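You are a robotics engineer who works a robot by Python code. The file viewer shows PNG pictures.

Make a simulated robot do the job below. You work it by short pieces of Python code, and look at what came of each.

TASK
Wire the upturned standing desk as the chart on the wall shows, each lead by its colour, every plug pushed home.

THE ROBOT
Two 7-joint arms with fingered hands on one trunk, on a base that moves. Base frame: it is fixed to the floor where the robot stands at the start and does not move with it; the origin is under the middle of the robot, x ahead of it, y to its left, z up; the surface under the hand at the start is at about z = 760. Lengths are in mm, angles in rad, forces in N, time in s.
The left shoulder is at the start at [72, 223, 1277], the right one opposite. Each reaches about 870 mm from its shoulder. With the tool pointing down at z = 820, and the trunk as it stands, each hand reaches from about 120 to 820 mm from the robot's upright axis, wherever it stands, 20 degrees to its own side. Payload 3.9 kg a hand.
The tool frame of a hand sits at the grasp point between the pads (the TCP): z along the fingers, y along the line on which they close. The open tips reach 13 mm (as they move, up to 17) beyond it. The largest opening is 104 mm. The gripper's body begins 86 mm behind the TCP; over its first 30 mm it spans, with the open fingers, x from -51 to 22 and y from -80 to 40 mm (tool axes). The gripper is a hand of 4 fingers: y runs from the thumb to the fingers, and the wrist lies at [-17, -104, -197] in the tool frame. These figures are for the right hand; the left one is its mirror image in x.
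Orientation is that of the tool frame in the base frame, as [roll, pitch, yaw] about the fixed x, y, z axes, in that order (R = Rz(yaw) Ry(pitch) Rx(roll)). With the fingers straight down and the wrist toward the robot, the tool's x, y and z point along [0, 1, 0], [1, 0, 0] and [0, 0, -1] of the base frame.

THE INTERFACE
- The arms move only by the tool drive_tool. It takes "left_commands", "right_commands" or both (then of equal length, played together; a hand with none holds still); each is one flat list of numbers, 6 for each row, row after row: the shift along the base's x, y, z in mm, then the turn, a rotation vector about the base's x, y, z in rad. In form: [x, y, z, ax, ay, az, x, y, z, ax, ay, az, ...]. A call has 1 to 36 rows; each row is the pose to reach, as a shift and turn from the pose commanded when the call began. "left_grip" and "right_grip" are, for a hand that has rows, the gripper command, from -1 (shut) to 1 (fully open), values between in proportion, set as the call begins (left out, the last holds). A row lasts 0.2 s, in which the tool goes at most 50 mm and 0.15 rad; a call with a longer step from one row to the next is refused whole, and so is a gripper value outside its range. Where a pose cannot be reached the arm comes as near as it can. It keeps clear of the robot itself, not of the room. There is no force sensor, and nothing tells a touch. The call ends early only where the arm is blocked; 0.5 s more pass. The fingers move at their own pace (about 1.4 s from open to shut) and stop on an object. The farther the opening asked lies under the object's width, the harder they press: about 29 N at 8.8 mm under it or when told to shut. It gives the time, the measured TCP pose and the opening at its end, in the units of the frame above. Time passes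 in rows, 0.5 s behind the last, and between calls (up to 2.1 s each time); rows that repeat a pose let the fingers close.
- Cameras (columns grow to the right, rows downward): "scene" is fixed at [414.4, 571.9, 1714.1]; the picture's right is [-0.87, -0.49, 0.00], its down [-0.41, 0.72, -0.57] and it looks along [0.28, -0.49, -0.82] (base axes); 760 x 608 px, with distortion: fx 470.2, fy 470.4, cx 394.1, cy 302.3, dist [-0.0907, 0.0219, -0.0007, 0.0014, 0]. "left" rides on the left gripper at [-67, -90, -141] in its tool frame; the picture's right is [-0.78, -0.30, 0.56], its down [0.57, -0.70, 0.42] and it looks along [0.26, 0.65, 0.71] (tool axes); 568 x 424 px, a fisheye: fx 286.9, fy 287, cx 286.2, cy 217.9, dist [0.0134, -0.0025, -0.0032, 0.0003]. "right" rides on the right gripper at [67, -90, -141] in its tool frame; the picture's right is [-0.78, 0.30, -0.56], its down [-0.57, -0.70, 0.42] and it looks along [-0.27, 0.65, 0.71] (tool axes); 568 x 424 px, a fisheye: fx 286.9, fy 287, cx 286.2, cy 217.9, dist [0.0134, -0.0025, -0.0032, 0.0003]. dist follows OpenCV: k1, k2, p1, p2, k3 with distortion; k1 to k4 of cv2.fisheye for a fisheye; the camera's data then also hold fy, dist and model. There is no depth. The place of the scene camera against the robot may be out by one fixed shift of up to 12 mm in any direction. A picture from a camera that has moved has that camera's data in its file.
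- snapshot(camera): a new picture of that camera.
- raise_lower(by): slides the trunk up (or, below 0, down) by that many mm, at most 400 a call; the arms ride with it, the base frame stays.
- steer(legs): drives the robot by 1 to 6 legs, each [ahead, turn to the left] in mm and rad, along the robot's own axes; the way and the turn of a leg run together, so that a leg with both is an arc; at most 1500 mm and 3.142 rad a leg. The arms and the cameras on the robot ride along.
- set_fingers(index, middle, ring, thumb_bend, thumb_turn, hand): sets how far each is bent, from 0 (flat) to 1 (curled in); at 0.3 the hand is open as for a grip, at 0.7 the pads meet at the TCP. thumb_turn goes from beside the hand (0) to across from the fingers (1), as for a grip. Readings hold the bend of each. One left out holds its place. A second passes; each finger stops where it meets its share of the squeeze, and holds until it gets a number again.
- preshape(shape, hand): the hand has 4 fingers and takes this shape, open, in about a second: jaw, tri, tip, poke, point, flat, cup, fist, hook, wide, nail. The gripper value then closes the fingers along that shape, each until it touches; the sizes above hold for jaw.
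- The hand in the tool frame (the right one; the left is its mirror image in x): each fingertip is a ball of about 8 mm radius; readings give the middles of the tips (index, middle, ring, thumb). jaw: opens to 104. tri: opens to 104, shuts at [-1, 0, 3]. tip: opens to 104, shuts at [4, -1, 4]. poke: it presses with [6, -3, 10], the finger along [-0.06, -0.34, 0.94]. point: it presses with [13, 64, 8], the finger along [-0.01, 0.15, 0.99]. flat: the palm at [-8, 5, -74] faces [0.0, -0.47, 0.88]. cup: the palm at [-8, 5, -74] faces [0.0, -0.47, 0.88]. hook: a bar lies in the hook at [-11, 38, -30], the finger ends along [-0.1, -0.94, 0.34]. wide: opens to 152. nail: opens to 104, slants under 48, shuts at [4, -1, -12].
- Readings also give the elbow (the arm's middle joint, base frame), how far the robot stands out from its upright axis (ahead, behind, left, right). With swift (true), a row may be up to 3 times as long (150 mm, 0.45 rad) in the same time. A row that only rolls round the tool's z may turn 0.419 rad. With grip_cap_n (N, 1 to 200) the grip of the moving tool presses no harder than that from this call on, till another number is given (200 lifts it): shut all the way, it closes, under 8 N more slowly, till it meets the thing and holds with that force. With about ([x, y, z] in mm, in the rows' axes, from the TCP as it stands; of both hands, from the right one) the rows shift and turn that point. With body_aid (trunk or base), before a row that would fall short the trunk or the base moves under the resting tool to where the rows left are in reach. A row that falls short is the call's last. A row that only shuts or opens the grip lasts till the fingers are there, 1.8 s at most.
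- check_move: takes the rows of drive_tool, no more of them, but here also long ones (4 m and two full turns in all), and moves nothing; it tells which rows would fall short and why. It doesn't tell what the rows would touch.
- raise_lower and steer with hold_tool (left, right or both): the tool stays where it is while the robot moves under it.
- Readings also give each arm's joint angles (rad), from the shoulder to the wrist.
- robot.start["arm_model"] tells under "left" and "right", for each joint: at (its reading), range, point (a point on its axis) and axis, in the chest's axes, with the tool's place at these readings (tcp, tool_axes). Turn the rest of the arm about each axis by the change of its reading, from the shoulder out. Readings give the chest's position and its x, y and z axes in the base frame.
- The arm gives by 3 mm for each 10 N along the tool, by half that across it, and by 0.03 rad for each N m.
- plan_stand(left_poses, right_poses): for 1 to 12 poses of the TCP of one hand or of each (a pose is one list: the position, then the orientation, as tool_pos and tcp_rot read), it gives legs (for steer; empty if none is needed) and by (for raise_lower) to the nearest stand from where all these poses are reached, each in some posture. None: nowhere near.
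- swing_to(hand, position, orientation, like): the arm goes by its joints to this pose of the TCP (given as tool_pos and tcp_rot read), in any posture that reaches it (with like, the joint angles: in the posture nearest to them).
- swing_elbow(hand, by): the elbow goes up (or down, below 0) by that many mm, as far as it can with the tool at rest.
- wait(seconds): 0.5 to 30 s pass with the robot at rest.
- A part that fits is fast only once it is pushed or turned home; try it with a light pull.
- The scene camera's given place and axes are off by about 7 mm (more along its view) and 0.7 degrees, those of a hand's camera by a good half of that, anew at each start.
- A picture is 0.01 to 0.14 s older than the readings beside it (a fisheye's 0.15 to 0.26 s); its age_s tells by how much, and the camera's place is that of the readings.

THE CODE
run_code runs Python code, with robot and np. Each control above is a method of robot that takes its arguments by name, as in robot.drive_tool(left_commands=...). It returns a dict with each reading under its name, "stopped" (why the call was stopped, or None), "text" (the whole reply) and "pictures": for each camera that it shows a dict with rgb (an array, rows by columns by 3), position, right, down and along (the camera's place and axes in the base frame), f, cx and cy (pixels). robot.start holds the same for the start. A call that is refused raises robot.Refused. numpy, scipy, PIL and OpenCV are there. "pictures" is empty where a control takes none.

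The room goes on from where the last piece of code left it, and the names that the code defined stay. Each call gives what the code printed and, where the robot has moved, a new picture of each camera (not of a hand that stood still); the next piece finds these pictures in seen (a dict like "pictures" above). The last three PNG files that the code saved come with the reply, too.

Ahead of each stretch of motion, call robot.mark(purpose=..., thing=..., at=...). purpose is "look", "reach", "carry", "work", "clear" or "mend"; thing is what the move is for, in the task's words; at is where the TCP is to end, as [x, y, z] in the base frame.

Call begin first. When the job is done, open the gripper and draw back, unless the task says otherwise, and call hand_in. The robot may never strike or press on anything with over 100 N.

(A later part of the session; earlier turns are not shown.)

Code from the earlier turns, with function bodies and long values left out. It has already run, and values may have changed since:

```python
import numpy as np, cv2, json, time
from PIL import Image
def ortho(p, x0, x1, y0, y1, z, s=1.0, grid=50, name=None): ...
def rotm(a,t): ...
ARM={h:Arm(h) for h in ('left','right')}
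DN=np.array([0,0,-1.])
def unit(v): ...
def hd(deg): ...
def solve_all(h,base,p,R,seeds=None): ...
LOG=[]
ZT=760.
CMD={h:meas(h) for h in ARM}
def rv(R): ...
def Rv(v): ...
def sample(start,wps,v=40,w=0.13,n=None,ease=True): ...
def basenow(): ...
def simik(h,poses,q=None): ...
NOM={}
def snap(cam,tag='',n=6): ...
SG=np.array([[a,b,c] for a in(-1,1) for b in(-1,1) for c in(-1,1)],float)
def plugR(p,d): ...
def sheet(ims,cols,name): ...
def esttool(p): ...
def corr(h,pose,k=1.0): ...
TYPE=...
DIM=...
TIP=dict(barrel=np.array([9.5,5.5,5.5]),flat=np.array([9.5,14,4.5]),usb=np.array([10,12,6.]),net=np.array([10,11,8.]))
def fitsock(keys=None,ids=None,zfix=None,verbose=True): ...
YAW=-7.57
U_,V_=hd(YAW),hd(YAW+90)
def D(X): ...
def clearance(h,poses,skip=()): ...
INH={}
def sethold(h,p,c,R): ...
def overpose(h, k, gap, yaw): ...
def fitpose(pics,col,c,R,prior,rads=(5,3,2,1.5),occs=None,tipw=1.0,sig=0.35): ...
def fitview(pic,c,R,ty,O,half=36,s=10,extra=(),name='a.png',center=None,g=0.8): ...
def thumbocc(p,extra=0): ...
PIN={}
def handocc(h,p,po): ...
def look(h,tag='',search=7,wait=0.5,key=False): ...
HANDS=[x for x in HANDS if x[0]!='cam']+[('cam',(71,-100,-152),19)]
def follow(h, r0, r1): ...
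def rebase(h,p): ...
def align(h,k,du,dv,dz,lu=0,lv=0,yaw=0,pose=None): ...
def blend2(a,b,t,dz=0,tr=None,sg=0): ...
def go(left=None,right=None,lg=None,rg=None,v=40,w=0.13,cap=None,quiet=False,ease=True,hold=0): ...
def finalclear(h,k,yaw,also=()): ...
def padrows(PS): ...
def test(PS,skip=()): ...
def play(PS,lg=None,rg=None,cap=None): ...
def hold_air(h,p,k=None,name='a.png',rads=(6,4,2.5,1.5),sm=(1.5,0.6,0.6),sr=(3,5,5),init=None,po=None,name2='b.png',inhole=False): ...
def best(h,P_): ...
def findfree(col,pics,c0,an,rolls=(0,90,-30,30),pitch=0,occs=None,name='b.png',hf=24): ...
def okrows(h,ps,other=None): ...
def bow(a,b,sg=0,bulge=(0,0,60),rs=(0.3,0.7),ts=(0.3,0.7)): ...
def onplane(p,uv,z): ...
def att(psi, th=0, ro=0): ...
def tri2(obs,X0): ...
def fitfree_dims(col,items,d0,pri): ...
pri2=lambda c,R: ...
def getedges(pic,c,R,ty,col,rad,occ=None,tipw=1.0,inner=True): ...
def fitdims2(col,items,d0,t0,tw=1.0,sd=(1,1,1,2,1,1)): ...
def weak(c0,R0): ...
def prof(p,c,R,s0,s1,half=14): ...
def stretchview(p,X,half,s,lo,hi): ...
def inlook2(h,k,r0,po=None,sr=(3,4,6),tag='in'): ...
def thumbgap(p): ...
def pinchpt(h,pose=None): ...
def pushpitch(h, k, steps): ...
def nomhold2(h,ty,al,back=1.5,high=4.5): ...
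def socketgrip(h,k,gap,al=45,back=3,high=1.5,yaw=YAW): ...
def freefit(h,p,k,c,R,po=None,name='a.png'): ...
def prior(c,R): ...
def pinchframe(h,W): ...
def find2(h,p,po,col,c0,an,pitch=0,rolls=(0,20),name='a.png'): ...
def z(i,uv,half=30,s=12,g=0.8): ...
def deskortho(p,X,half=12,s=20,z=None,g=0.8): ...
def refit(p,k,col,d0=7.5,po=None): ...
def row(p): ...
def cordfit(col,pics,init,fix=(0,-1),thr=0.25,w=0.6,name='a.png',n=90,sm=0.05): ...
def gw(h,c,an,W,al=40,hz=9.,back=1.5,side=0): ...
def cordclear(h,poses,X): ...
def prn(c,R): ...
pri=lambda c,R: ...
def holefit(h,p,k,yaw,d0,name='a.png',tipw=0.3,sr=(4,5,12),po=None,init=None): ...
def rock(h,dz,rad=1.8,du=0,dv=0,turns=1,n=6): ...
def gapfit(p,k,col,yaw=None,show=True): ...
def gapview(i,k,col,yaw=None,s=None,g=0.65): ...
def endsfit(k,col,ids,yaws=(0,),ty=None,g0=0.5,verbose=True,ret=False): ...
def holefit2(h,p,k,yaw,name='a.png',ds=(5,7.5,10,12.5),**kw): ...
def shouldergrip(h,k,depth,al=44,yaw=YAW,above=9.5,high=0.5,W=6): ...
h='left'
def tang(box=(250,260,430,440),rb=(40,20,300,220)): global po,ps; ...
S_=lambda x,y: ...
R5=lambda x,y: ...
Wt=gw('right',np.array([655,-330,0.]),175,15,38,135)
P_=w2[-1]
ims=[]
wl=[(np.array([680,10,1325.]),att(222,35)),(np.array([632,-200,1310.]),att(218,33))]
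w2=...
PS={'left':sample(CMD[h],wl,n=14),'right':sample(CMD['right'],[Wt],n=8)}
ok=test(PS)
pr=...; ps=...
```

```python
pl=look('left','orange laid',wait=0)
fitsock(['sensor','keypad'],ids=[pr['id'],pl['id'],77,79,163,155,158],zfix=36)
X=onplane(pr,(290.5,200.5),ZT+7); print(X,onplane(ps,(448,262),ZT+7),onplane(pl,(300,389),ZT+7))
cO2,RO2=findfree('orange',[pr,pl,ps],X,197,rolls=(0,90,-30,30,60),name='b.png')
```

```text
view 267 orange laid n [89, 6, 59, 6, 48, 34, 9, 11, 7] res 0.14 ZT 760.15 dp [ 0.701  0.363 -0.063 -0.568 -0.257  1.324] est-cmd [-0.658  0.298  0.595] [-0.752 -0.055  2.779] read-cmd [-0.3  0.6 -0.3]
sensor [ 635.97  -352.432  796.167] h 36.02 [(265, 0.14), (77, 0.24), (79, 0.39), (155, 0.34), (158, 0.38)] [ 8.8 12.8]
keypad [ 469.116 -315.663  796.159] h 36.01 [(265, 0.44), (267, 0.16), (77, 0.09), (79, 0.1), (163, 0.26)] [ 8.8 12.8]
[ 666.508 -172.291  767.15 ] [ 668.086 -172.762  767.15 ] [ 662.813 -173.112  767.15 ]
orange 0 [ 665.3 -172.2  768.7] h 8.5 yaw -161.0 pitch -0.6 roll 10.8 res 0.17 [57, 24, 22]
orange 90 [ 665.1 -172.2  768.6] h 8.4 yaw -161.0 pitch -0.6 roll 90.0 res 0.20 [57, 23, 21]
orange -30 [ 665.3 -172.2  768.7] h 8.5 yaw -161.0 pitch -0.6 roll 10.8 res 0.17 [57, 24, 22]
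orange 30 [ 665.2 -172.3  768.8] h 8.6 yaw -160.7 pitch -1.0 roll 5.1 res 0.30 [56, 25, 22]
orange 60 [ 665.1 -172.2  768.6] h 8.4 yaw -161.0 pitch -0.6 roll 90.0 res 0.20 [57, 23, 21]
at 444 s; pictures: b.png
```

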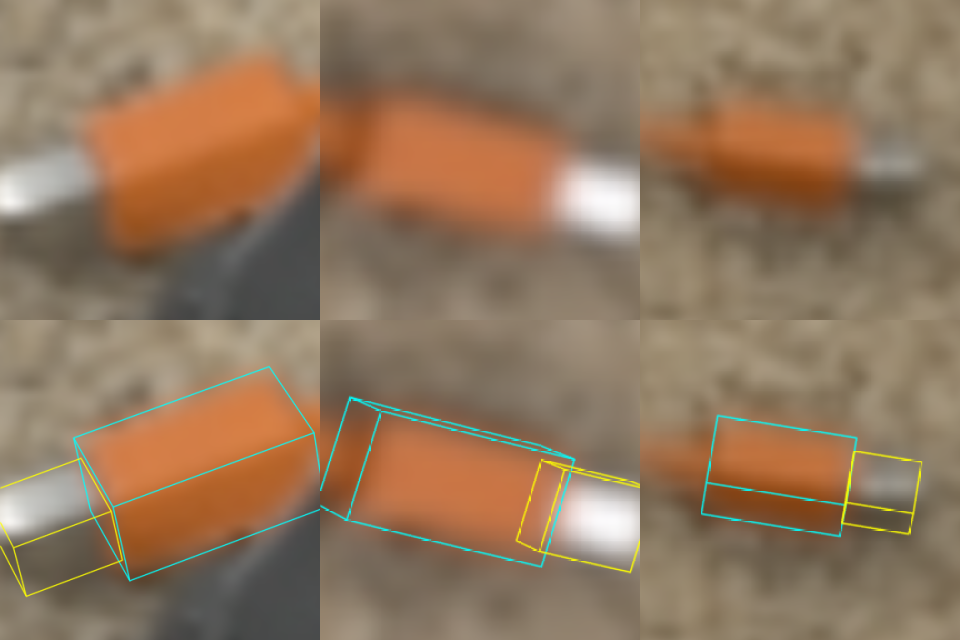

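```python
DIM['usbs']=DIM['nets'].copy(); TIP['usbs']=TIP['nets'].copy()
cO2=np.array([665.1,-172.2,ZT+7.8]); G=gw('right',cO2,199,12.8,38,9.0,back=3); H=(G[0]+[0,0,24],G[1])
print('grasp',best('right',G))
svI=INH['right']; INH['right']=nomhold2('right','nets',38,3,2)
for yw in (YAW+90,YAW-90):
    finalclear('right','sensor',yw)
    O8=overpose('right','sensor',8,yw); L=(G[0]+[0,0,45],G[1])
    seq=sample(CMD['right'],[H],n=6,ease=False)+[G,L]+sample(L,bow(L,O8,bulge=(0,0,40))+[O8],n=14,ease=False)+[overpose('right','sensor',-22,yw)]
    print(okrows('right',seq)); clearance('right',seq[8:]); print('wrist',(O8[0]+O8[1]@[-17,-104,-197]).round(),'cam',(O8[0]+O8[1]@NOM['right'][0]).round())
print('right wrist at grasp',(G[0]+G[1]@[-17,-104,-197]).round(),'left TCP',CMD['left'][0])
Image.fromarray(ortho(ps,400,1000,-700,-100,ZT,1.6)).save('a.png')
```

```text
grasp (0.48, [1.0, 0.8, -1.2, 1.3, 2.0, -1.5, -0.9])
right sensor 82.43 [('thumbIP|sensor', 20.2), ('idxDIP|sensor', 25.6), ('idxPIP|sensor', 40.3), ('thumbbase|sensor', 44.1)] cam [ 747. -433.] 38 | ik []
(True, 'every row is in reach\nright')
 clear: [('thumbIP', (7.4, 'sensor', 14)), ('idxDIP', (12.6, 'sensor', 14)), ('idxPIP', (27.3, 'sensor', 14)), ('thumbbase', (33.6, 'sensor', 14)), ('midPIP', (38.3, 'sensor', 14))]
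 ik: maxerr 3.4 0.012 minmargin 0.03 qend [ 1.172  0.946 -2.536  0.688  0.094  1.977 -0.694] elbow [ 488. -383. 1129.]
wrist [ 726. -530.  944.] cam [ 683. -528.  851.]
right sensor -97.57 [('thumbIP|sensor', 19.8), ('idxDIP|sensor', 25.6), ('idxPIP|sensor', 41.8), ('thumbbase|sensor', 44.2)] cam [607. -98.] 38 | ik [(0.56, [-0.21, 0.54, -0.54, 1.95, -0.91, -1.45, 0.73])]
(False, 'right hand would fall short: row 19, 20, 21, 22, 23 (row 19: joint 5, 7 at its end (1 is at the shoulder); short by 16.0 mm and 0.209 rad; another posture of the arm reaches the last pose; with body_aid the robot looks for a place from which the rows are in re')
 clear: [('thumbIP', (6.8, 'sensor', 14)), ('idxDIP', (12.6, 'sensor', 14)), ('idxPIP', (29.3, 'sensor', 14)), ('thumbbase', (33.7, 'sensor', 14)), ('midPIP', (38.3, 'sensor', 14))]
 ik: maxerr 82.4 0.486 minmargin 0.03 qend [-0.538  0.542  0.372  2.268 -2.832  0.937  2.972] elbow [ 134. -304.  965.]
wrist [ 546. -175.  944.] cam [ 589. -177.  851.]
right wrist at grasp [ 809. -242.  931.] left TCP [ 815. -150. 1095.]
at 444 s; pictures: scene, a.png
```

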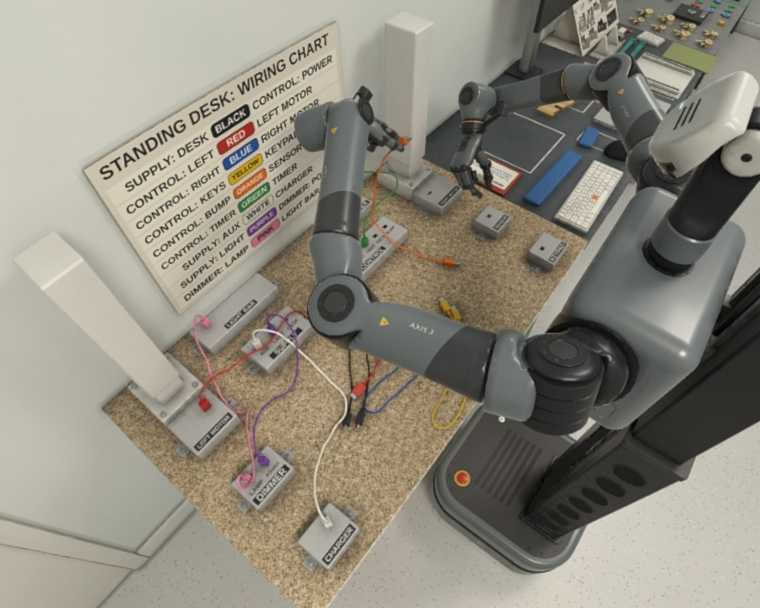

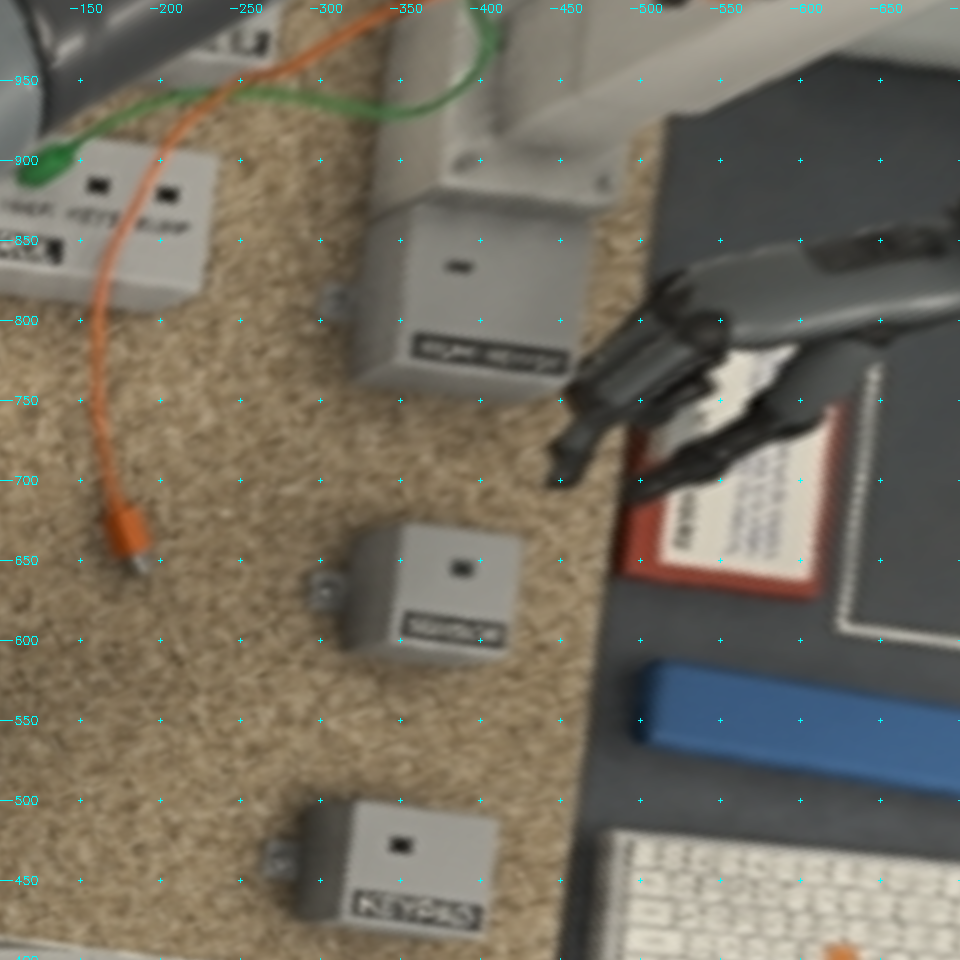

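```python
def variants(h,k,O):
    out=[]
    for lu,lv,yw in ((10,0,0),(-10,0,0),(0,10,0),(0,-10,0),(0,0,10),(0,0,-10)): out+=[align(h,k,0,0,-15,lu,lv,yw,pose=O),O]
    return out
for al in (32,40,48):
    G=gw('right',cO2,199,12.8,al,9.0,back=3); H=(G[0]+[0,0,24],G[1]); L=(G[0]+[0,0,45],G[1]); INH['right']=nomhold2('right','nets',al,3,2)
    for yw in (YAW+90,YAW-90):
        O8=overpose('right','sensor',8,yw); pre=sample(CMD['right'],[H],n=4,ease=False)+[G,L]
        if yw>0: mid=bow(L,O8,bulge=(0,0,40))
        else:
            Ra=plugR(hd(199-70),DN)@INH['right'][1].T; Rb=plugR(hd(199-117)*0.8+[0,0,-0.6],DN)@INH['right'][1].T
            mid=[(np.array([660,-230,860.]),Ra),(np.array([645,-300,870.]),Rb)]
        seq=pre+sample(L,mid+[O8],n=14,ease=False)
        print(al,round(yw),okrows('right',seq)[0],okrows('right',seq+variants('right','sensor',O8))[1][:200],best('right',O8))
```

```text
32 82 False right hand would fall short: row 20, 22, 23, 24, 25, 26, 28, 29, 30, 31, 32 (row 20: joint 6 at its end (1 is at the shoulder); short by 14.0 mm and 0.122 rad; no clear posture reaches the last pose f None
32 -98 False right hand would fall short: row 16, 17, 18, 19, 20, 21, 22, 23, 24, 25, 26, 27, 28, 29, 30, 31, 32 (row 16: joint 5, 7 at its end (1 is at the shoulder); short by 14.0 mm and 0.244 rad; another postu (0.53, [-0.2, 0.5, -0.6, 1.9, -1.0, -1.5, 0.7])
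40 82 True right hand would fall short: row 23, 24, 25, 26, 29 (row 23: joint 6 at its end (1 is at the shoulder); short by 15.0 mm and 0.175 rad; another posture of the arm reaches the last pose; with body_aid  (0.03, [1.2, 1.1, -2.3, 0.8, -0.1, 2.0, -0.6])
40 -98 False right hand would fall short: row 14, 15, 16, 17, 18, 19, 20, 21, 22, 23, 24, 25, 26, 27, 28, 29, 30, 31, 32 (row 14: joint 3, 7 at its end (1 is at the shoulder); short by 7.0 mm and 0.105 rad; anothe (0.5, [-0.2, 0.5, -0.5, 2.0, -0.9, -1.5, 0.7])
48 82 True right hand would fall short: row 23 (row 23: joint 6 at its end (1 is at the shoulder); short by 7.0 mm and 0.07 rad; another posture of the arm reaches the last pose; with body_aid the robot looks fo (0.07, [1.0, 1.2, -1.6, 0.8, -0.6, 1.9, -0.3])
48 -98 False right hand would fall short: row 15, 16, 17, 18, 19, 20, 21, 22, 23, 24, 25, 26, 27, 28, 29, 30, 31, 32 (row 15: joint 3, 7 at its end (1 is at the shoulder); short by 13.0 mm and 0.209 rad; another p (0.47, [-0.3, 0.1, -0.3, 2.0, -1.0, -1.2, 0.4])
at 444 s; pictures: scene
```

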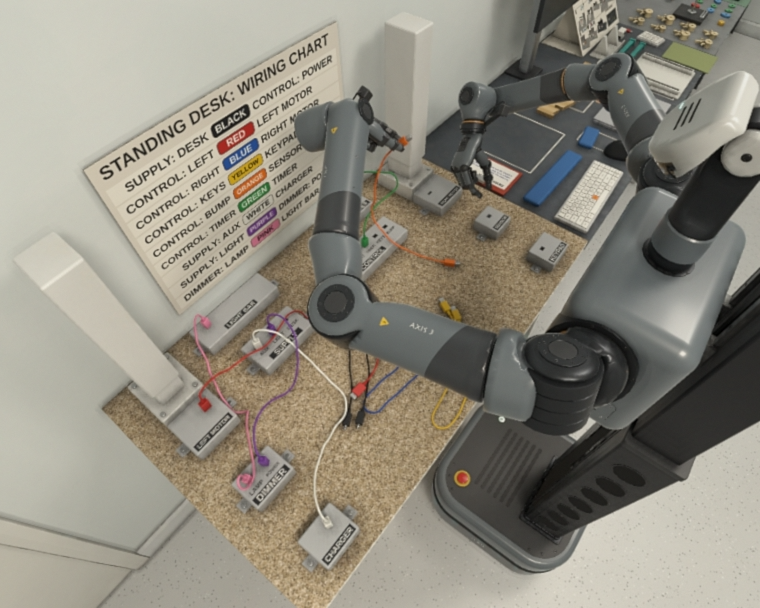

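```python
def fkbase(h,q):
    b=basenow(); o=ARM[h].fk(q); Rb=rotm([0,0,1],b[2]); return Rb@o[0]+[b[0],b[1],b[3]],Rb@o[1]
al=39; G=gw('right',cO2,199,12.8,al,9.0,back=3); H=(G[0]+[0,0,24],G[1]); L=(G[0]+[0,0,45],G[1]); INH['right']=nomhold2('right','nets',al,3,2)
O8=overpose('right','sensor',8,YAW-90)
pre=sample(CMD['right'],[H],n=4,ease=False)+[G,L]; qL=simik('right',pre)[-1][0]; print(qL.round(2)); SS=solve_all('right',basenow(),*O8); print([(round(m,2),q.round(2).tolist()) for m,q in SS[:5]])
qO=SS[0][1]
path=[fkbase('right',qL+(qO-qL)*t) for t in np.linspace(0,1,13)]
for P_ in path:
    Rp=P_[1]@INH['right'][1]; print(P_[0].round(),'nose',Rp[:,0].round(2),'deskside',Rp[:,2].round(2))
ts=np.linspace(0,1,13); rowsP=[(L[0]*(1-t)+O8[0]*t+[0,0,45*np.sin(np.pi*t)],P_[1]) for t,P_ in zip(ts,path)][1:-1]+[O8]
print(okrows('right',pre+rowsP)); print(okrows('right',pre+rowsP+variants('right','sensor',O8)))
print([round(np.degrees(np.linalg.norm(rv(a_[1]@b_[1].T)))) for a_,b_ in zip(path[1:],path[:-1])])
```

```text
[ 1.23  0.83 -1.79  1.05 -0.7   1.44  1.83]
[(np.float64(0.5), [-0.21, 0.54, -0.52, 2.01, -0.88, -1.46, 0.68]), (np.float64(0.49), [-0.34, 0.09, -0.28, 1.97, -1.15, -1.13, 0.45]), (np.float64(0.35), [-0.04, 0.85, -0.75, 2.06, -0.65, -1.66, 0.91]), (np.float64(0.24), [-0.16, 0.72, -0.33, 2.27, 2.54, 1.59, -2.67]), (np.float64(0.24), [-0.18, 0.67, -0.31, 2.28, 2.51, 1.56, -2.7])]
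[ 673. -169.  814.] nose [-0.95 -0.33 -0.  ] deskside [ 0.  0. -1.]
[ 678. -111.  770.] nose [-0.93 -0.29 -0.22] deskside [ 0.18  0.14 -0.97]
[689. -55. 743.] nose [-0.88 -0.2  -0.42] deskside [ 0.37  0.25 -0.9 ]
[705.  -6. 733.] nose [-0.8  -0.06 -0.59] deskside [ 0.55  0.3  -0.78]
[728.  28. 738.] nose [-0.68  0.09 -0.73] deskside [ 0.72  0.27 -0.64]
[755.  42. 753.] nose [-0.53  0.23 -0.82] deskside [ 0.85  0.17 -0.5 ]
[783.  32. 773.] nose [-0.35  0.34 -0.87] deskside [ 0.93 -0.01 -0.38]
[804.  -2. 793.] nose [-0.17  0.39 -0.9 ] deskside [ 0.93 -0.24 -0.28]
[813. -58. 809.] nose [-0.01  0.38 -0.93] deskside [ 0.85 -0.48 -0.21]
[ 804. -129.  820.] nose [ 0.1   0.3  -0.95] deskside [ 0.69 -0.71 -0.16]
[ 772. -208.  827.] nose [ 0.14  0.2  -0.97] deskside [ 0.45 -0.89 -0.11]
[ 715. -285.  832.] nose [ 0.1   0.08 -0.99] deskside [ 0.17 -0.98 -0.07]
[ 636. -350.  839.] nose [ 0. -0. -1.] deskside [-0.13 -0.99  0.  ]
(True, 'every row is in reach\nright')
(True, 'every row is in reach\nright')
[13, 13, 14, 14, 14, 14, 15, 16, 16, 17, 18, 19]
at 444 s; pictures: scene
```

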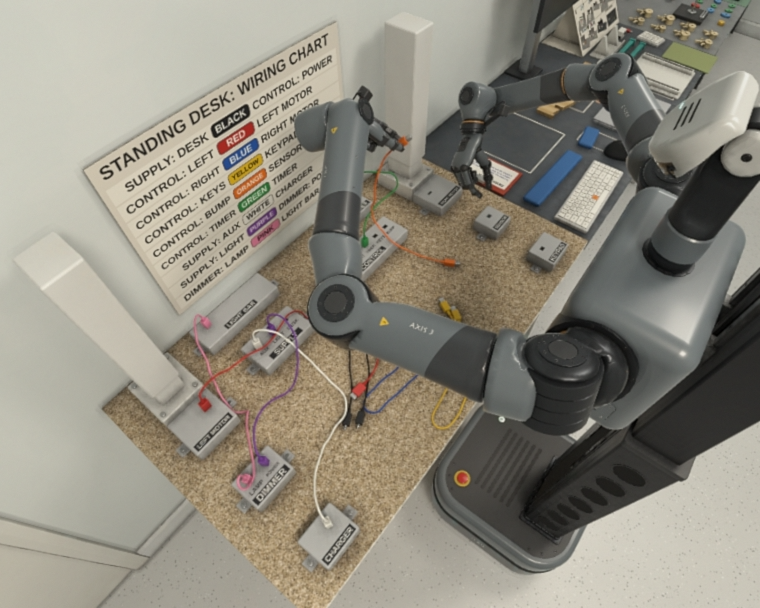

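```python
h='right'; PS={h:sample(CMD[h],[blend2(CMD[h],H,0.55,18),H],v=36)}
if test(PS):
    robot.mark(purpose='reach',thing='second orange plug',at=G[0].tolist())
    r=play(PS); p=look('right','at orange2'); TYPE['orange']='usbs'
    c0=np.array([665.1,-172.2,ZT+7.6]); R0=plugR(hd(199),DN)
    pri=lambda c,R: np.r_[(c-c0)/np.array([5,5,0.6]),rv(R0.T@R)/np.array([0.12,0.05,0.3])]
    (c,R),inf=fitpose([p],'orange',c0,R0,pri,rads=(6,4,3,2,1.5),tipw=0.3,occs=[thumbocc(p)]); prn(c,R); print(inf['res'],inf['n'])
    t,Rt=esttool(p); T=t+np.array(p['r']['right_fingertips'])@Rt.T; print(((T[[0,3]]-c)@R).round(1).tolist())
    fitview(p,c,R,'usbs',inf['O'][0][1],45,7,name='a.png',g=0.8)
```

```text
right
 clear: [('ringPIP', (27.4, 'desk', 6)), ('idxDIP', (33.7, 'desk', 6)), ('midPIP', (36.9, 'desk', 6)), ('wrist', (40.5, 'Rcol', 2)), ('thumbIP', (46.4, 'desk', 6))]
 ik: maxerr 0.0 0.000 minmargin 0.54 qend [ 1.189  0.793 -1.783  0.991 -0.712  1.44   1.807] elbow [ 528. -337. 1124.]
  7 rows; every row is in reach
right t 445.4 pos [ 674.3 -168.1  793.6] err [1.2 1.2 0.3] [-0.007  0.003 -0.008] open 26.3 tips [9.7, 19.1, 3.7] [-0.4, -20.5, 3.3] q [1.34, 0.76, -2.08, 1.02, -0.46, 1.36, 1.72] elbow [544.0, -325.0, 1151.0]
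view 268 at orange2 n [96, 40, 82, 18, 49, 48] res 0.13 ZT 760.14 dp [-0.38  -0.04   0.547 -1.056  1.364 -4.781] est-cmd [1.24  0.863 0.349] [-2.99   1.367 -2.788] read-cmd [1.429 0.683 0.111]
[ 664.9 -171.8    7.7] yaw -162.6 pitch -2.5 roll 0.6
0.17633726804243802 [75]
[[-6.5, 21.4, -25.5], [-4.2, -19.4, -26.2]]
at 446 s; pictures: scene, right, a.png
```

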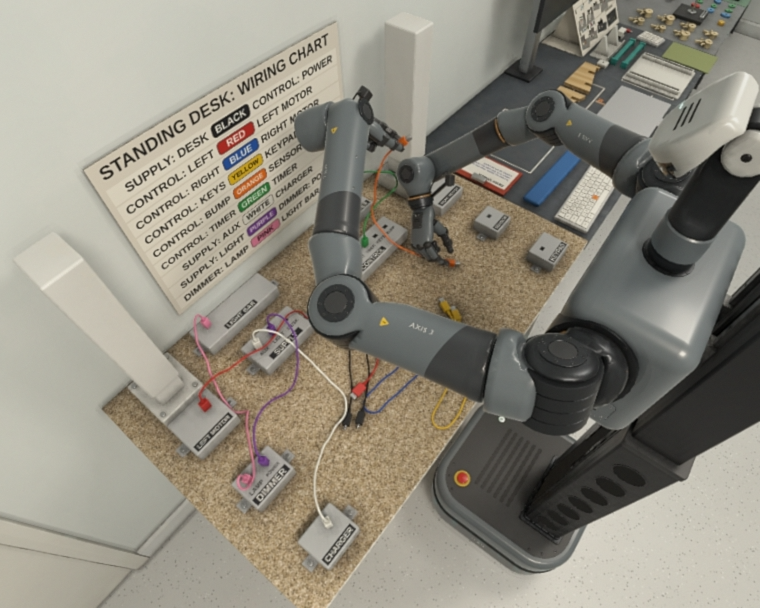

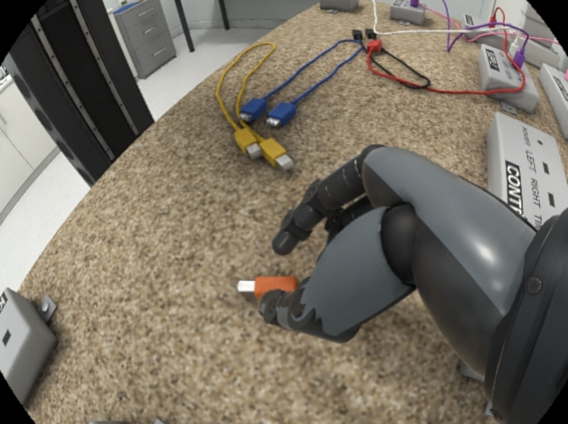

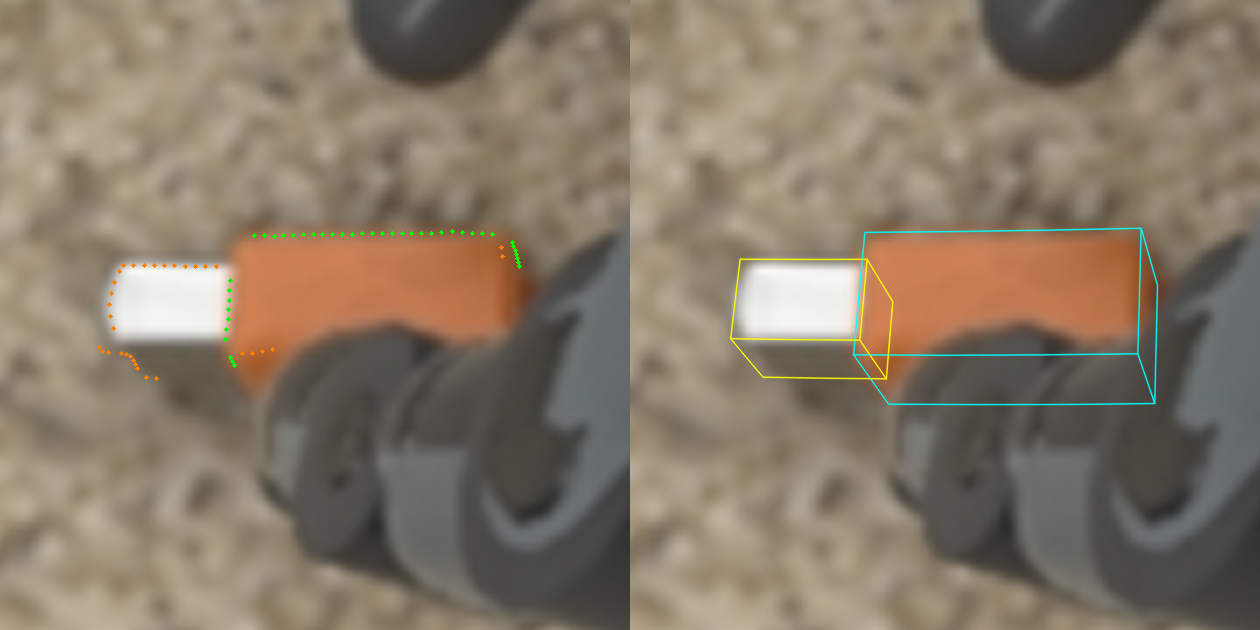

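```python
cO2,RO2=c,R; an=np.degrees(np.arctan2(R[1,0],R[0,0])); G=corr(h,gw(h,cO2,an,12.8,39,9.0,back=3))
r=go(right=[G],v=14); r=go(right=[G],rg=-1,cap=16,hold=1)
p=look('right','closed orange2')
def heldflat(h,p,col,c0,an,z0=0,name='a.png',tipw=0.3,sr=0.12):
    ty=TYPE[col]; t,Rt=esttool(p); T=t+np.array(p['r'][h+'_fingertips'])@Rt.T; out=[]
    w=unit((T[0]-T[3])*[1,1,0]); cm=c0+w*(((T[0]+T[3])/2-c0)@w+0.3)
    for da in (0,7,-7):
        R0=plugR(hd(an+da),DN)
        pri=lambda c,R: np.r_[((c+(SG*(DIM[ty]/2-0.5))@R.T)[:,2].min()-0.5-ZT-z0)/0.4,R[2,0]/0.04,R[2,1]/sr,(c-cm)[:2]/3]
        (c,R),inf=fitpose([p],col,cm,R0,pri,rads=(5,3,2,1.5),occs=[thumbocc(p)],tipw=tipw); out.append((inf['res']/inf['n'][0]**2,c,R,inf))
    _,c,R,inf=min(out,key=lambda t:t[0]); prn(c,R); print(inf['res'],inf['n'])
    sethold(h,p,c,R); PIN[h]=dict(col=col); rebase(h,p); fitview(p,c,R,ty,inf['O'][0][1],40,7,name=name,g=0.8); return c,R
c,R=heldflat(h,p,'orange',cO2,an); r_holdR=p['r']
```

```text
right t 446.7 pos [ 673.  -167.5  771.4] err [1.3 2.4 2.5] [ 0.    -0.001 -0.   ] open 26.3 tips [9.1, 18.5, 4.4] [-0.4, -20.5, 3.3] q [1.28, 0.73, -2.07, 0.97, -0.45, 1.34, 1.7] elbow [539.0, -316.0, 1136.0]
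right t 448.2 pos [ 672.8 -170.3  770.7] err [ 1.1 -0.4  1.8] [-0.005 -0.002 -0.002] open 6.7 tips [8.1, 10.4, 3.8] [-0.4, -11.9, 3.1] q [1.29, 0.74, -2.07, 0.97, -0.46, 1.34, 1.7] elbow [541.0, -321.0, 1139.0]
view 269 closed orange2 n [102, 42, 83, 54, 52, 79] res 0.13 ZT 760.14 dp [-0.351  0.25  -0.186 -0.736  0.104 -0.273] est-cmd [0.534 0.354 2.362] [-5.199 -1.603 -2.785] read-cmd [ 0.786 -0.465  2.07 ]
[ 664.2 -171.     8.1] yaw -162.5 pitch -1.5 roll -2.7
0.24315246762004414 [81]
in hand [ 4.409 -0.703  7.528] tips in plug frame [-2.826 11.661 -2.611] [ -3.218 -12.208  -2.952]
pinch in plug frame [-3.022 -0.273 -2.782]
at 449 s; pictures: scene, right, a.png
```

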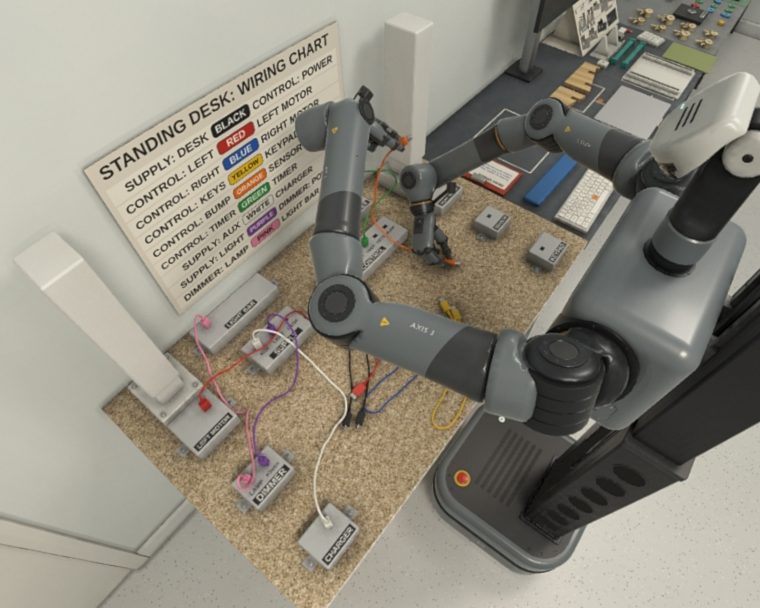

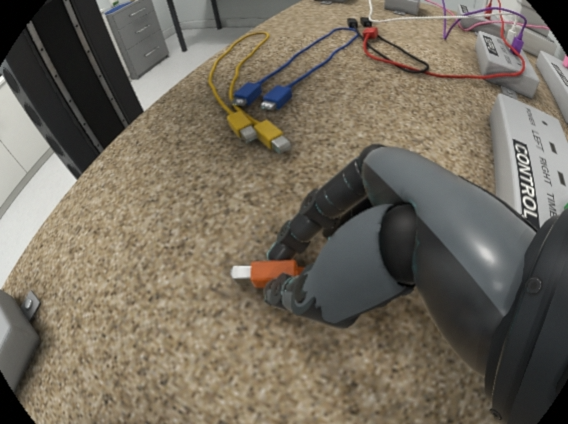

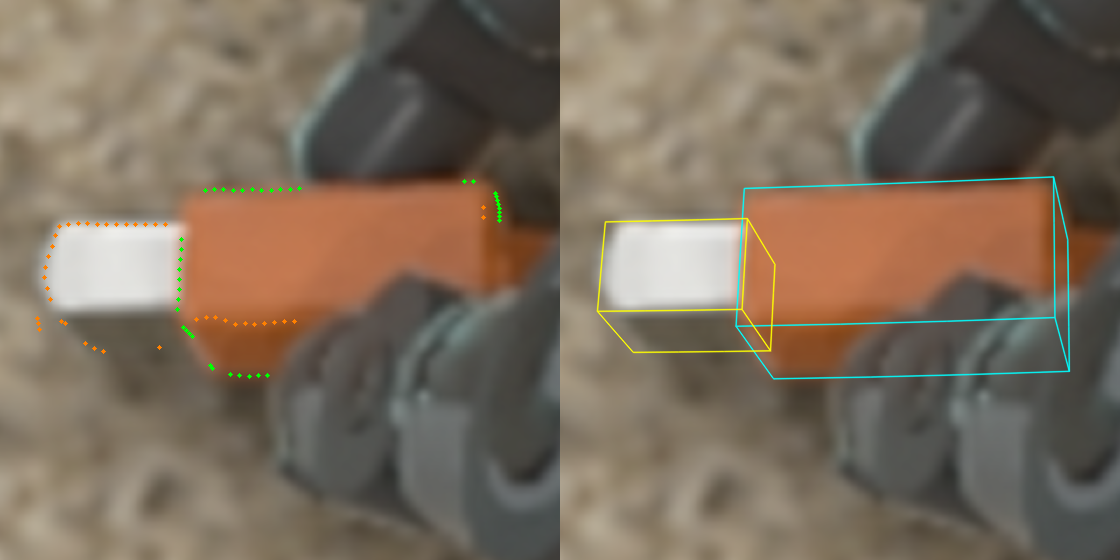

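```python
h='right'; O8=overpose(h,'sensor',8,YAW-90); L=(CMD[h][0]+[0,0,45],CMD[h][1])
qL=simik(h,[L])[-1][0]; qO=solve_all(h,basenow(),*O8)[0][1]; ts=np.linspace(0,1,9)
mid=[(L[0]*(1-t)+O8[0]*t+[0,0,45*np.sin(np.pi*t)],fkbase(h,qL+(qO-qL)*t)[1]) for t in ts[1:-1]]
PR=sample(CMD[h],[L]+mid+[O8],v=40,w=0.14)
TYPE['orange']='usb'; INH['left']=follow('left',LOG[252]['r'],pl['r']); rebase('left',pl); cl,Rl=hold_air('left',pl,name='a.png',sr=(5,10,5))
OB=overpose('left','c_bump',8,YAW); print(OB[0],np.degrees(np.arcsin(-OB[1][2,2])))
A1=(np.array([800,-165,1030.]),blend2(CMD['left'],OB,0,0,0.12)[1]); A2=(np.array([775,-165,920.]),blend2(CMD['left'],OB,0,0,0.65)[1]); A3=(OB[0]-U_*60+[0,0,14],OB[1])
PL=[CMD['left']]*6+sample(CMD['left'],[A1,A2,A3,OB],v=32,w=0.11)
PS={'right':PR,'left':PL}; print(len(PR),len(PL)); test(PS)
PSp,n=padrows(PS)
def handdist(Pl,Pr):
    A=[(Pl[0]+Pl[1]@(np.array(c_)*[-1,1,1]),r_) for _,c_,r_ in HANDS]; B=[(Pr[0]+Pr[1]@np.array(c_),r_) for _,c_,r_ in HANDS]
    return min(np.linalg.norm(a_-b_)-r1-r2 for a_,r1 in A for b_,r2 in B)
print([int(handdist(a_,b_)) for a_,b_ in zip(PSp['left'],PSp['right'])]); print([int(np.linalg.norm(a_[0]-b_[0])) for a_,b_ in zip(PSp['left'],PSp['right'])])
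```

```text
pinch in plug frame [-4.544  1.732 -3.827]
 own res 0.31 [64] turn in hand [-16.3   2.5 -15.5] slip [-1.11 -0.9  -0.54] sd tip [0.22 0.22 0.46] sd rot [1.9 0.9 0.4]
[ 856.81  -176.096  841.722] 48.45714602371059
26 28
right
 clear: [('ringPIP', (26.4, 'desk', 0)), ('idxDIP', (32.5, 'desk', 0)), ('midPIP', (35.8, 'desk', 0)), ('thumbIP', (37.5, 'sensor', 25)), ('idxPIP', (45.9, 'desk', 0))]
 ik: maxerr 0.0 0.000 minmargin 0.03 qend [-0.116  0.726 -0.346  2.255  2.564  1.648 -2.637] elbow [ 251. -352.  956.]
left
 clear: [('idxDIP', (36.2, 'control', 27)), ('thumbIP', (47.2, 'plug c_timer', 27)), ('idxPIP', (51.0, 'control', 27)), ('midPIP', (64.0, 'control', 27)), ('thumbbase', (72.4, 'plug c_timer', 27))]
 ik: maxerr 0.0 0.000 minmargin 0.73 qend [ 1.17   0.333 -1.446  1.338  0.673 -0.564 -0.295] elbow [ 622.  247. 1082.]
  28 rows; every row is in reach
[105, 89, 101, 122, 149, 177, 181, 164, 154, 155, 159, 158, 157, 152, 145, 137, 131, 124, 117, 114, 113, 107, 101, 97, 91, 100, 115, 124]
[335, 312, 306, 302, 298, 295, 276, 247, 226, 219, 213, 208, 205, 203, 202, 202, 202, 203, 206, 211, 217, 223, 229, 235, 241, 258, 273, 281]
at 449 s; pictures: scene, a.png
```

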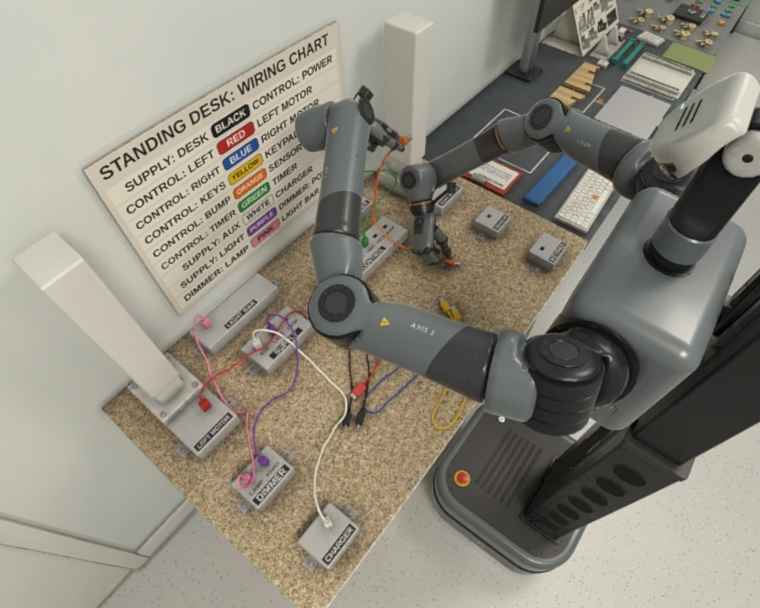

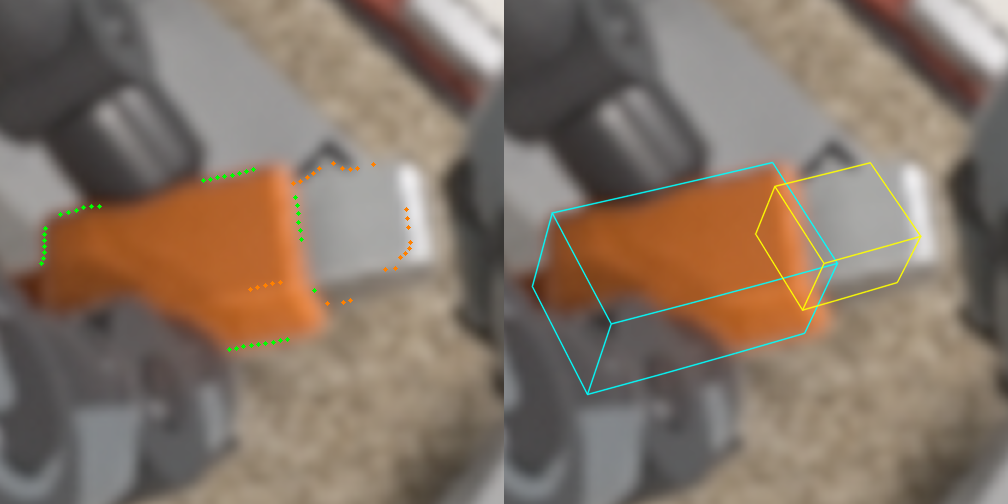

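```python
def refit_hold(h,p,R_in,mid,pitches=(0,15,30,45),yaws=(0,-10,10),name='a.png',po=None,tipw=0.5,sr=(6,15,12),show=3):
    col=PIN[h]['col']; ty=TYPE[col]; t,Rt=esttool(p); T=t+np.array(p['r'][h+'_fingertips'])@Rt.T; m=(T[0]+T[3])/2; out=[]
    for pi in pitches:
        for yw in yaws:
            R0=Rt@R_in@Rv(np.radians([0,0,yw]))@Rv(np.radians([0,pi,0])); c0=m-R0@mid
            pri=lambda c,R: np.r_[((m-c)@R-mid)/np.array([2,0.8,1.2]),rv(R0.T@R)/np.radians(sr)]
            P=[p]+([po] if po is not None else []); oc=[thumbocc(p)]+([handocc(h,p,po)] if po is not None else [])
            try: (c,R),inf=fitpose(P,col,c0,R0,pri,rads=(6,4,2.5,1.5),occs=oc,tipw=tipw)
            except Exception: continue
            out.append((inf['res']/sum(inf['n'])**2,c,R,inf,pi,yw))
    out.sort(key=lambda t_:t_[0])
    for s,c,R,inf,pi,yw in out[:5]: print(pi,yw,'turn',np.degrees(rv((Rt@R_in).T@R)).round(1),'pinch',((m-c)@R).round(1),'res %.2f'%inf['res'],inf['n'])
    if name: Image.fromarray(np.vstack([fitview(p,c,R,ty,inf['O'][0][1],42,5,name=None,center=c+R[:,0]*6,g=0.8) for s,c,R,inf,_,_ in out[:show]])).save(name)
    _,c,R=out[0][:3]; return c,R
t,Rt=esttool(LOG[240]); R_in0=Rt.T@plugR(hd(171.7),DN)
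cl,Rl=refit_hold('left',pl,R_in0,np.array([-4.2,0.6,-3.8]))
```

```text
30 10 turn [-2.7 20.7 -4. ] pinch [-3.2  0.6 -4.7] res 0.16 [81]
45 10 turn [-2.6 20.8 -3.9] pinch [-3.2  0.6 -4.8] res 0.16 [79]
45 -10 turn [-1.7 21.1 -3.9] pinch [-3.3  0.4 -4.5] res 0.17 [82]
15 0 turn [-2.  20.6 -4. ] pinch [-3.2  0.5 -4.7] res 0.16 [78]
30 0 turn [-2.1 20.8 -4. ] pinch [-3.2  0.6 -4.7] res 0.16 [78]
at 449 s; pictures: a.png
```

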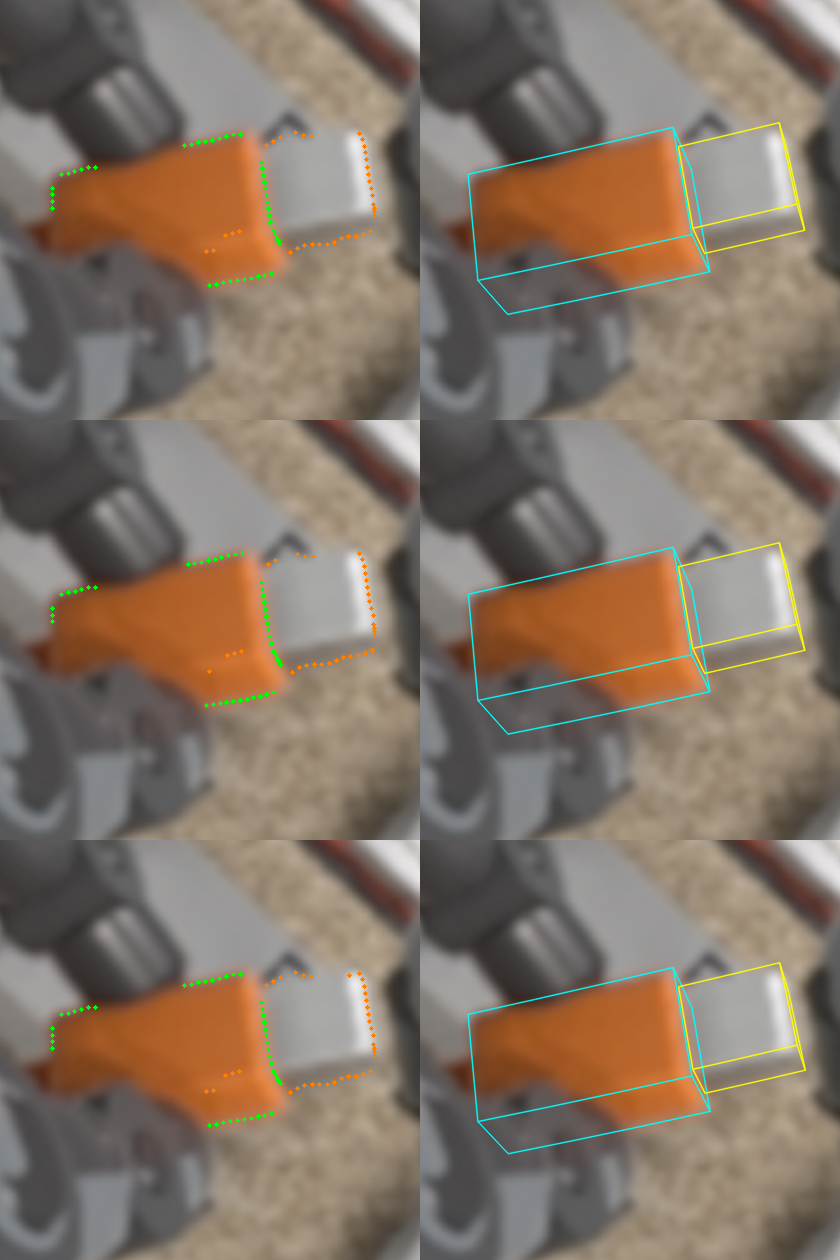

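```python
sethold('left',pl,cl,Rl); rebase('left',pl); r_holdL=pl['r']
finalclear('left','c_bump',YAW)
OB=overpose('left','c_bump',10,YAW); print(OB[0],np.degrees(np.arcsin(-OB[1][2,2])))
A1=(np.array([800,-165,1030.]),blend2(CMD['left'],OB,0,0,0.12)[1]); A2=(np.array([780,-165,920.]),blend2(CMD['left'],OB,0,0,0.65)[1]); A3=(OB[0]-U_*55+[0,0,14],OB[1])
PL=[CMD['left']]*6+sample(CMD['left'],[A1,A2,A3,OB],v=32,w=0.12)
PS={'right':PR,'left':PL}; test(PS); PSp,n=padrows(PS)
print([int(handdist(a_,b_)) for a_,b_ in zip(PSp['left'],PSp['right'])]); print('left wrist',(OB[0]+OB[1]@[17,-104,-197]).round(),'cam',(OB[0]+OB[1]@NOM['left'][0]).round())
clearance('left',[OB,overpose('left','c_bump',-7,YAW)])
```

```text
in hand [-5.864 -1.627  8.817] tips in plug frame [ -2.051 -13.438  -5.109] [-4.377 14.663 -4.377]
pinch in plug frame [-3.214  0.612 -4.743]
left c_bump -7.57 [('cam|desk', 2.0), ('thumbIP|control', 14.4), ('idxDIP|control', 19.3), ('thumbbase|control', 20.0)] cam [713.  19.] -13 | ik [(0.55, [0.59, 0.15, -0.93, 1.04, -1.79, -0.22, 1.2])]
[ 854.012 -174.225  841.5  ] 17.674610008188825
right
 clear: [('ringPIP', (26.4, 'desk', 0)), ('idxDIP', (32.5, 'desk', 0)), ('midPIP', (35.8, 'desk', 0)), ('thumbIP', (37.5, 'sensor', 25)), ('idxPIP', (45.9, 'desk', 0))]
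 ik: maxerr 0.0 0.000 minmargin 0.03 qend [-0.116  0.726 -0.346  2.255  2.564  1.648 -2.637] elbow [ 251. -352.  956.]
left
 clear: [('cam', (21.0, 'desk', 27)), ('thumbIP', (33.4, 'control', 27)), ('thumbbase', (36.6, 'control', 27)), ('idxDIP', (38.2, 'control', 27)), ('wrist5', (38.6, 'desk', 27))]
 ik: maxerr 0.0 0.000 minmargin 0.70 qend [ 0.85   0.3   -1.362  1.119 -1.221 -0.469  1.102] elbow [ 574.  269. 1001.]
  28 rows; every row is in reach
[105, 89, 101, 122, 149, 177, 182, 166, 156, 158, 163, 163, 162, 159, 152, 145, 138, 131, 123, 116, 105, 97, 89, 69, 56, 61, 74, 82]
left wrist [686. -37. 895.] cam [709. -75. 803.]
 clear: [('cam', (4.0, 'desk', 1)), ('thumbIP', (16.4, 'control', 1)), ('idxDIP', (21.3, 'control', 1)), ('thumbbase', (21.7, 'control', 1)), ('wrist5', (23.8, 'desk', 1))]
 ik: maxerr 0.0 0.000 minmargin 0.63 qend [ 0.728  0.232 -1.183  1.047 -1.475 -0.365  1.153] elbow [548. 261. 974.]
at 449 s; pictures: scene
```

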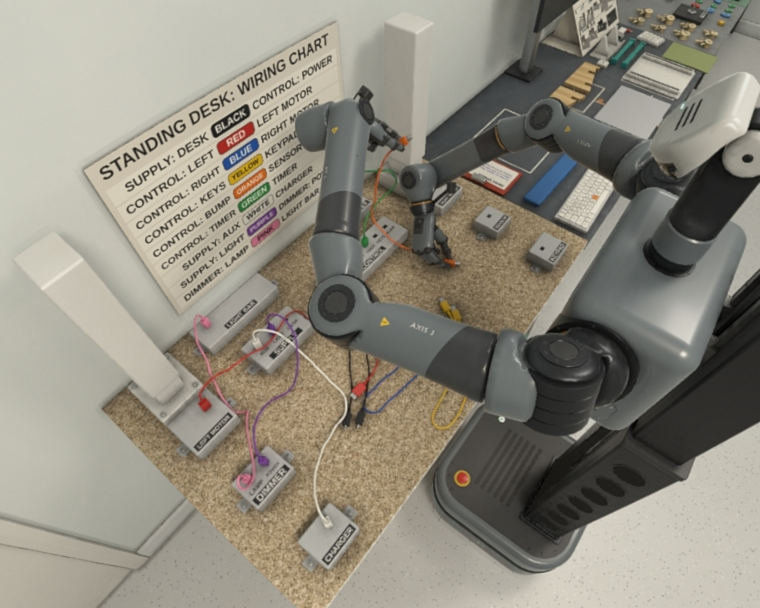

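```python
h='left'
Gf=gw('left',np.array([700,-110,0.]),205,15,39,8.8,back=3.2); Hf=(Gf[0]+[0,0,14],Gf[1])
A1=(np.array([790,-150,1020.]),blend2(CMD[h],Hf,0,0,0.3)[1]); A2=(np.array([725,-118,880.]),blend2(CMD[h],Hf,0,0,0.9)[1])
PL=[CMD[h]]*10+sample(CMD[h],[A1,A2,Hf],v=30,w=0.12)
PS={'right':PR,'left':PL}; ok=test(PS); PSp,n=padrows(PS)
print([int(handdist(a_,b_)) for a_,b_ in zip(PSp['left'],PSp['right'])])
t_=Hf[0]+Hf[1]@INH[h][0]; R_=Hf[1]@INH[h][1]; print('lowest corner at hover',(t_+(SG*DIM['usb']/2)@R_.T)[:,2].min()-ZT,'boot end',(t_-R_[:,0]*27)[2]-ZT)
```

```text
right
 clear: [('ringPIP', (26.4, 'desk', 0)), ('idxDIP', (32.5, 'desk', 0)), ('midPIP', (35.8, 'desk', 0)), ('thumbIP', (37.5, 'sensor', 25)), ('idxPIP', (45.9, 'desk', 0))]
 ik: maxerr 0.0 0.000 minmargin 0.03 qend [-0.062  0.812 -0.401  2.248  2.627  1.698 -2.568] elbow [ 264. -371.  972.]
left
 clear: [('ringPIP', (17.5, 'desk', 25)), ('idxDIP', (23.9, 'desk', 25)), ('ringK', (24.0, 'control', 22)), ('midPIP', (27.1, 'desk', 25)), ('thumbIP', (35.8, 'desk', 25))]
 ik: maxerr 0.0 0.000 minmargin 0.84 qend [ 0.772  0.505 -1.091  1.577  1.324 -0.817  0.453] elbow [ 570.  332. 1007.]
  26 rows; every row is in reach
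[105, 89, 101, 122, 149, 177, 197, 206, 213, 222, 218, 208, 196, 179, 163, 150, 142, 140, 143, 152, 164, 170, 163, 142, 126, 118]
lowest corner at hover 8.632427252972548 boot end 10.093908280752203
at 449 s; pictures: scene
```

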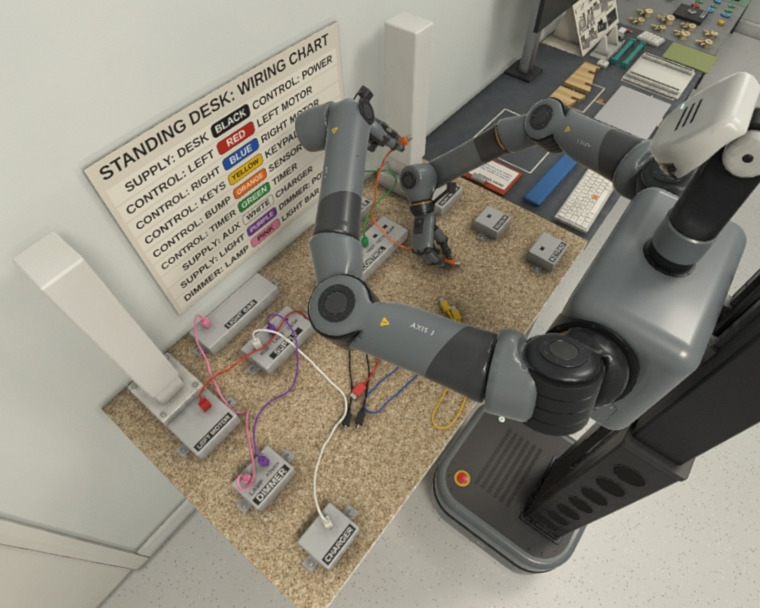

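```python
G2=(Gf[0]+[0,0,2.0],Gf[1]); PS['left']=PL+sample(Hf,[G2],n=3)
robot.mark(purpose='carry',thing='orange plug to SENSOR; the other squared on the desk',at=O8[0].tolist())
r=play(PS)
pl=look('left','flat orange1'); TYPE['orange']='usb'; t,Rt=esttool(pl); cl,Rl=heldflat('left',pl,'orange',np.array([700,-110,ZT+6.5]),205,name='b.png')
p=look('right','over sensor',wait=0); TYPE['orange']='usbs'; INH['right']=follow('right',r_holdR,p['r']); rebase('right',p); c,R=hold_air('right',p,'sensor')
```

```text
right t 455.6 pos [ 636.5 -349.3  839.7] err [1.1 0.1 0.6] [-0.002 -0.003 -0.002] open 5.1 tips [8.1, 10.4, 3.8] [-2.2, -10.8, 3.2] q [0.06, 0.95, -0.53, 2.23, 2.74, 1.78, -2.43] elbow [294.0, -399.0, 1006.0]
left t 455.6 pos [ 707.3 -106.   772.5] err [-0.7  0.6  1.4] [-0.003 -0.     0.   ] open 10.6 tips [-8.4, 11.8, 3.9] [0.0, -15.1, 2.7] q [0.9, 0.56, -1.28, 1.56, 1.45, -0.65, 0.47] elbow [593.0, 334.0, 1040.0]
view 270 flat orange1 n [123, 155, 99, 12, 62, 12] res 0.13 ZT 760.14 dp [ 0.651  0.728  0.307 -0.154 -1.495  1.045] est-cmd [-0.297  0.713  1.925] [-3.531 -1.44   2.092] read-cmd [-0.69   0.693  1.313]
[ 700.5 -110.6    8. ] yaw -149.5 pitch 1.4 roll -10.5
0.1892084347975685 [69]
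in hand [-3.644 -0.241  9.212] tips in plug frame [ -1.6   -11.697  -7.513] [-4.295 15.895 -2.317]
pinch in plug frame [-2.947  2.099 -4.915]
view 271 over sensor n [177, 130, 80, 163] res 0.15 ZT 760.14 dp [-0.49   0.375  0.361 -1.54   0.883  0.472] est-cmd [1.294 0.254 0.423] [-4.483 -2.166  1.156] read-cmd [1.096 0.122 0.634]
pinch in plug frame [-3.022 -0.273 -2.782]
 own res 0.20 [85] turn in hand [-0.2 -5.1  0.8] slip [ 0.57 -0.08 -0.4 ] sd tip [0.09 0.14 0.44] sd rot [0.7 0.8 0.3]
    tip-socket: u -0.30 v -3.44 up 10.50 gap under body 23.60 lean u -3.8 v -5.3 deg yaw-desk -85.7
at 456 s; pictures: scene, right, left, b.png, a.png
```

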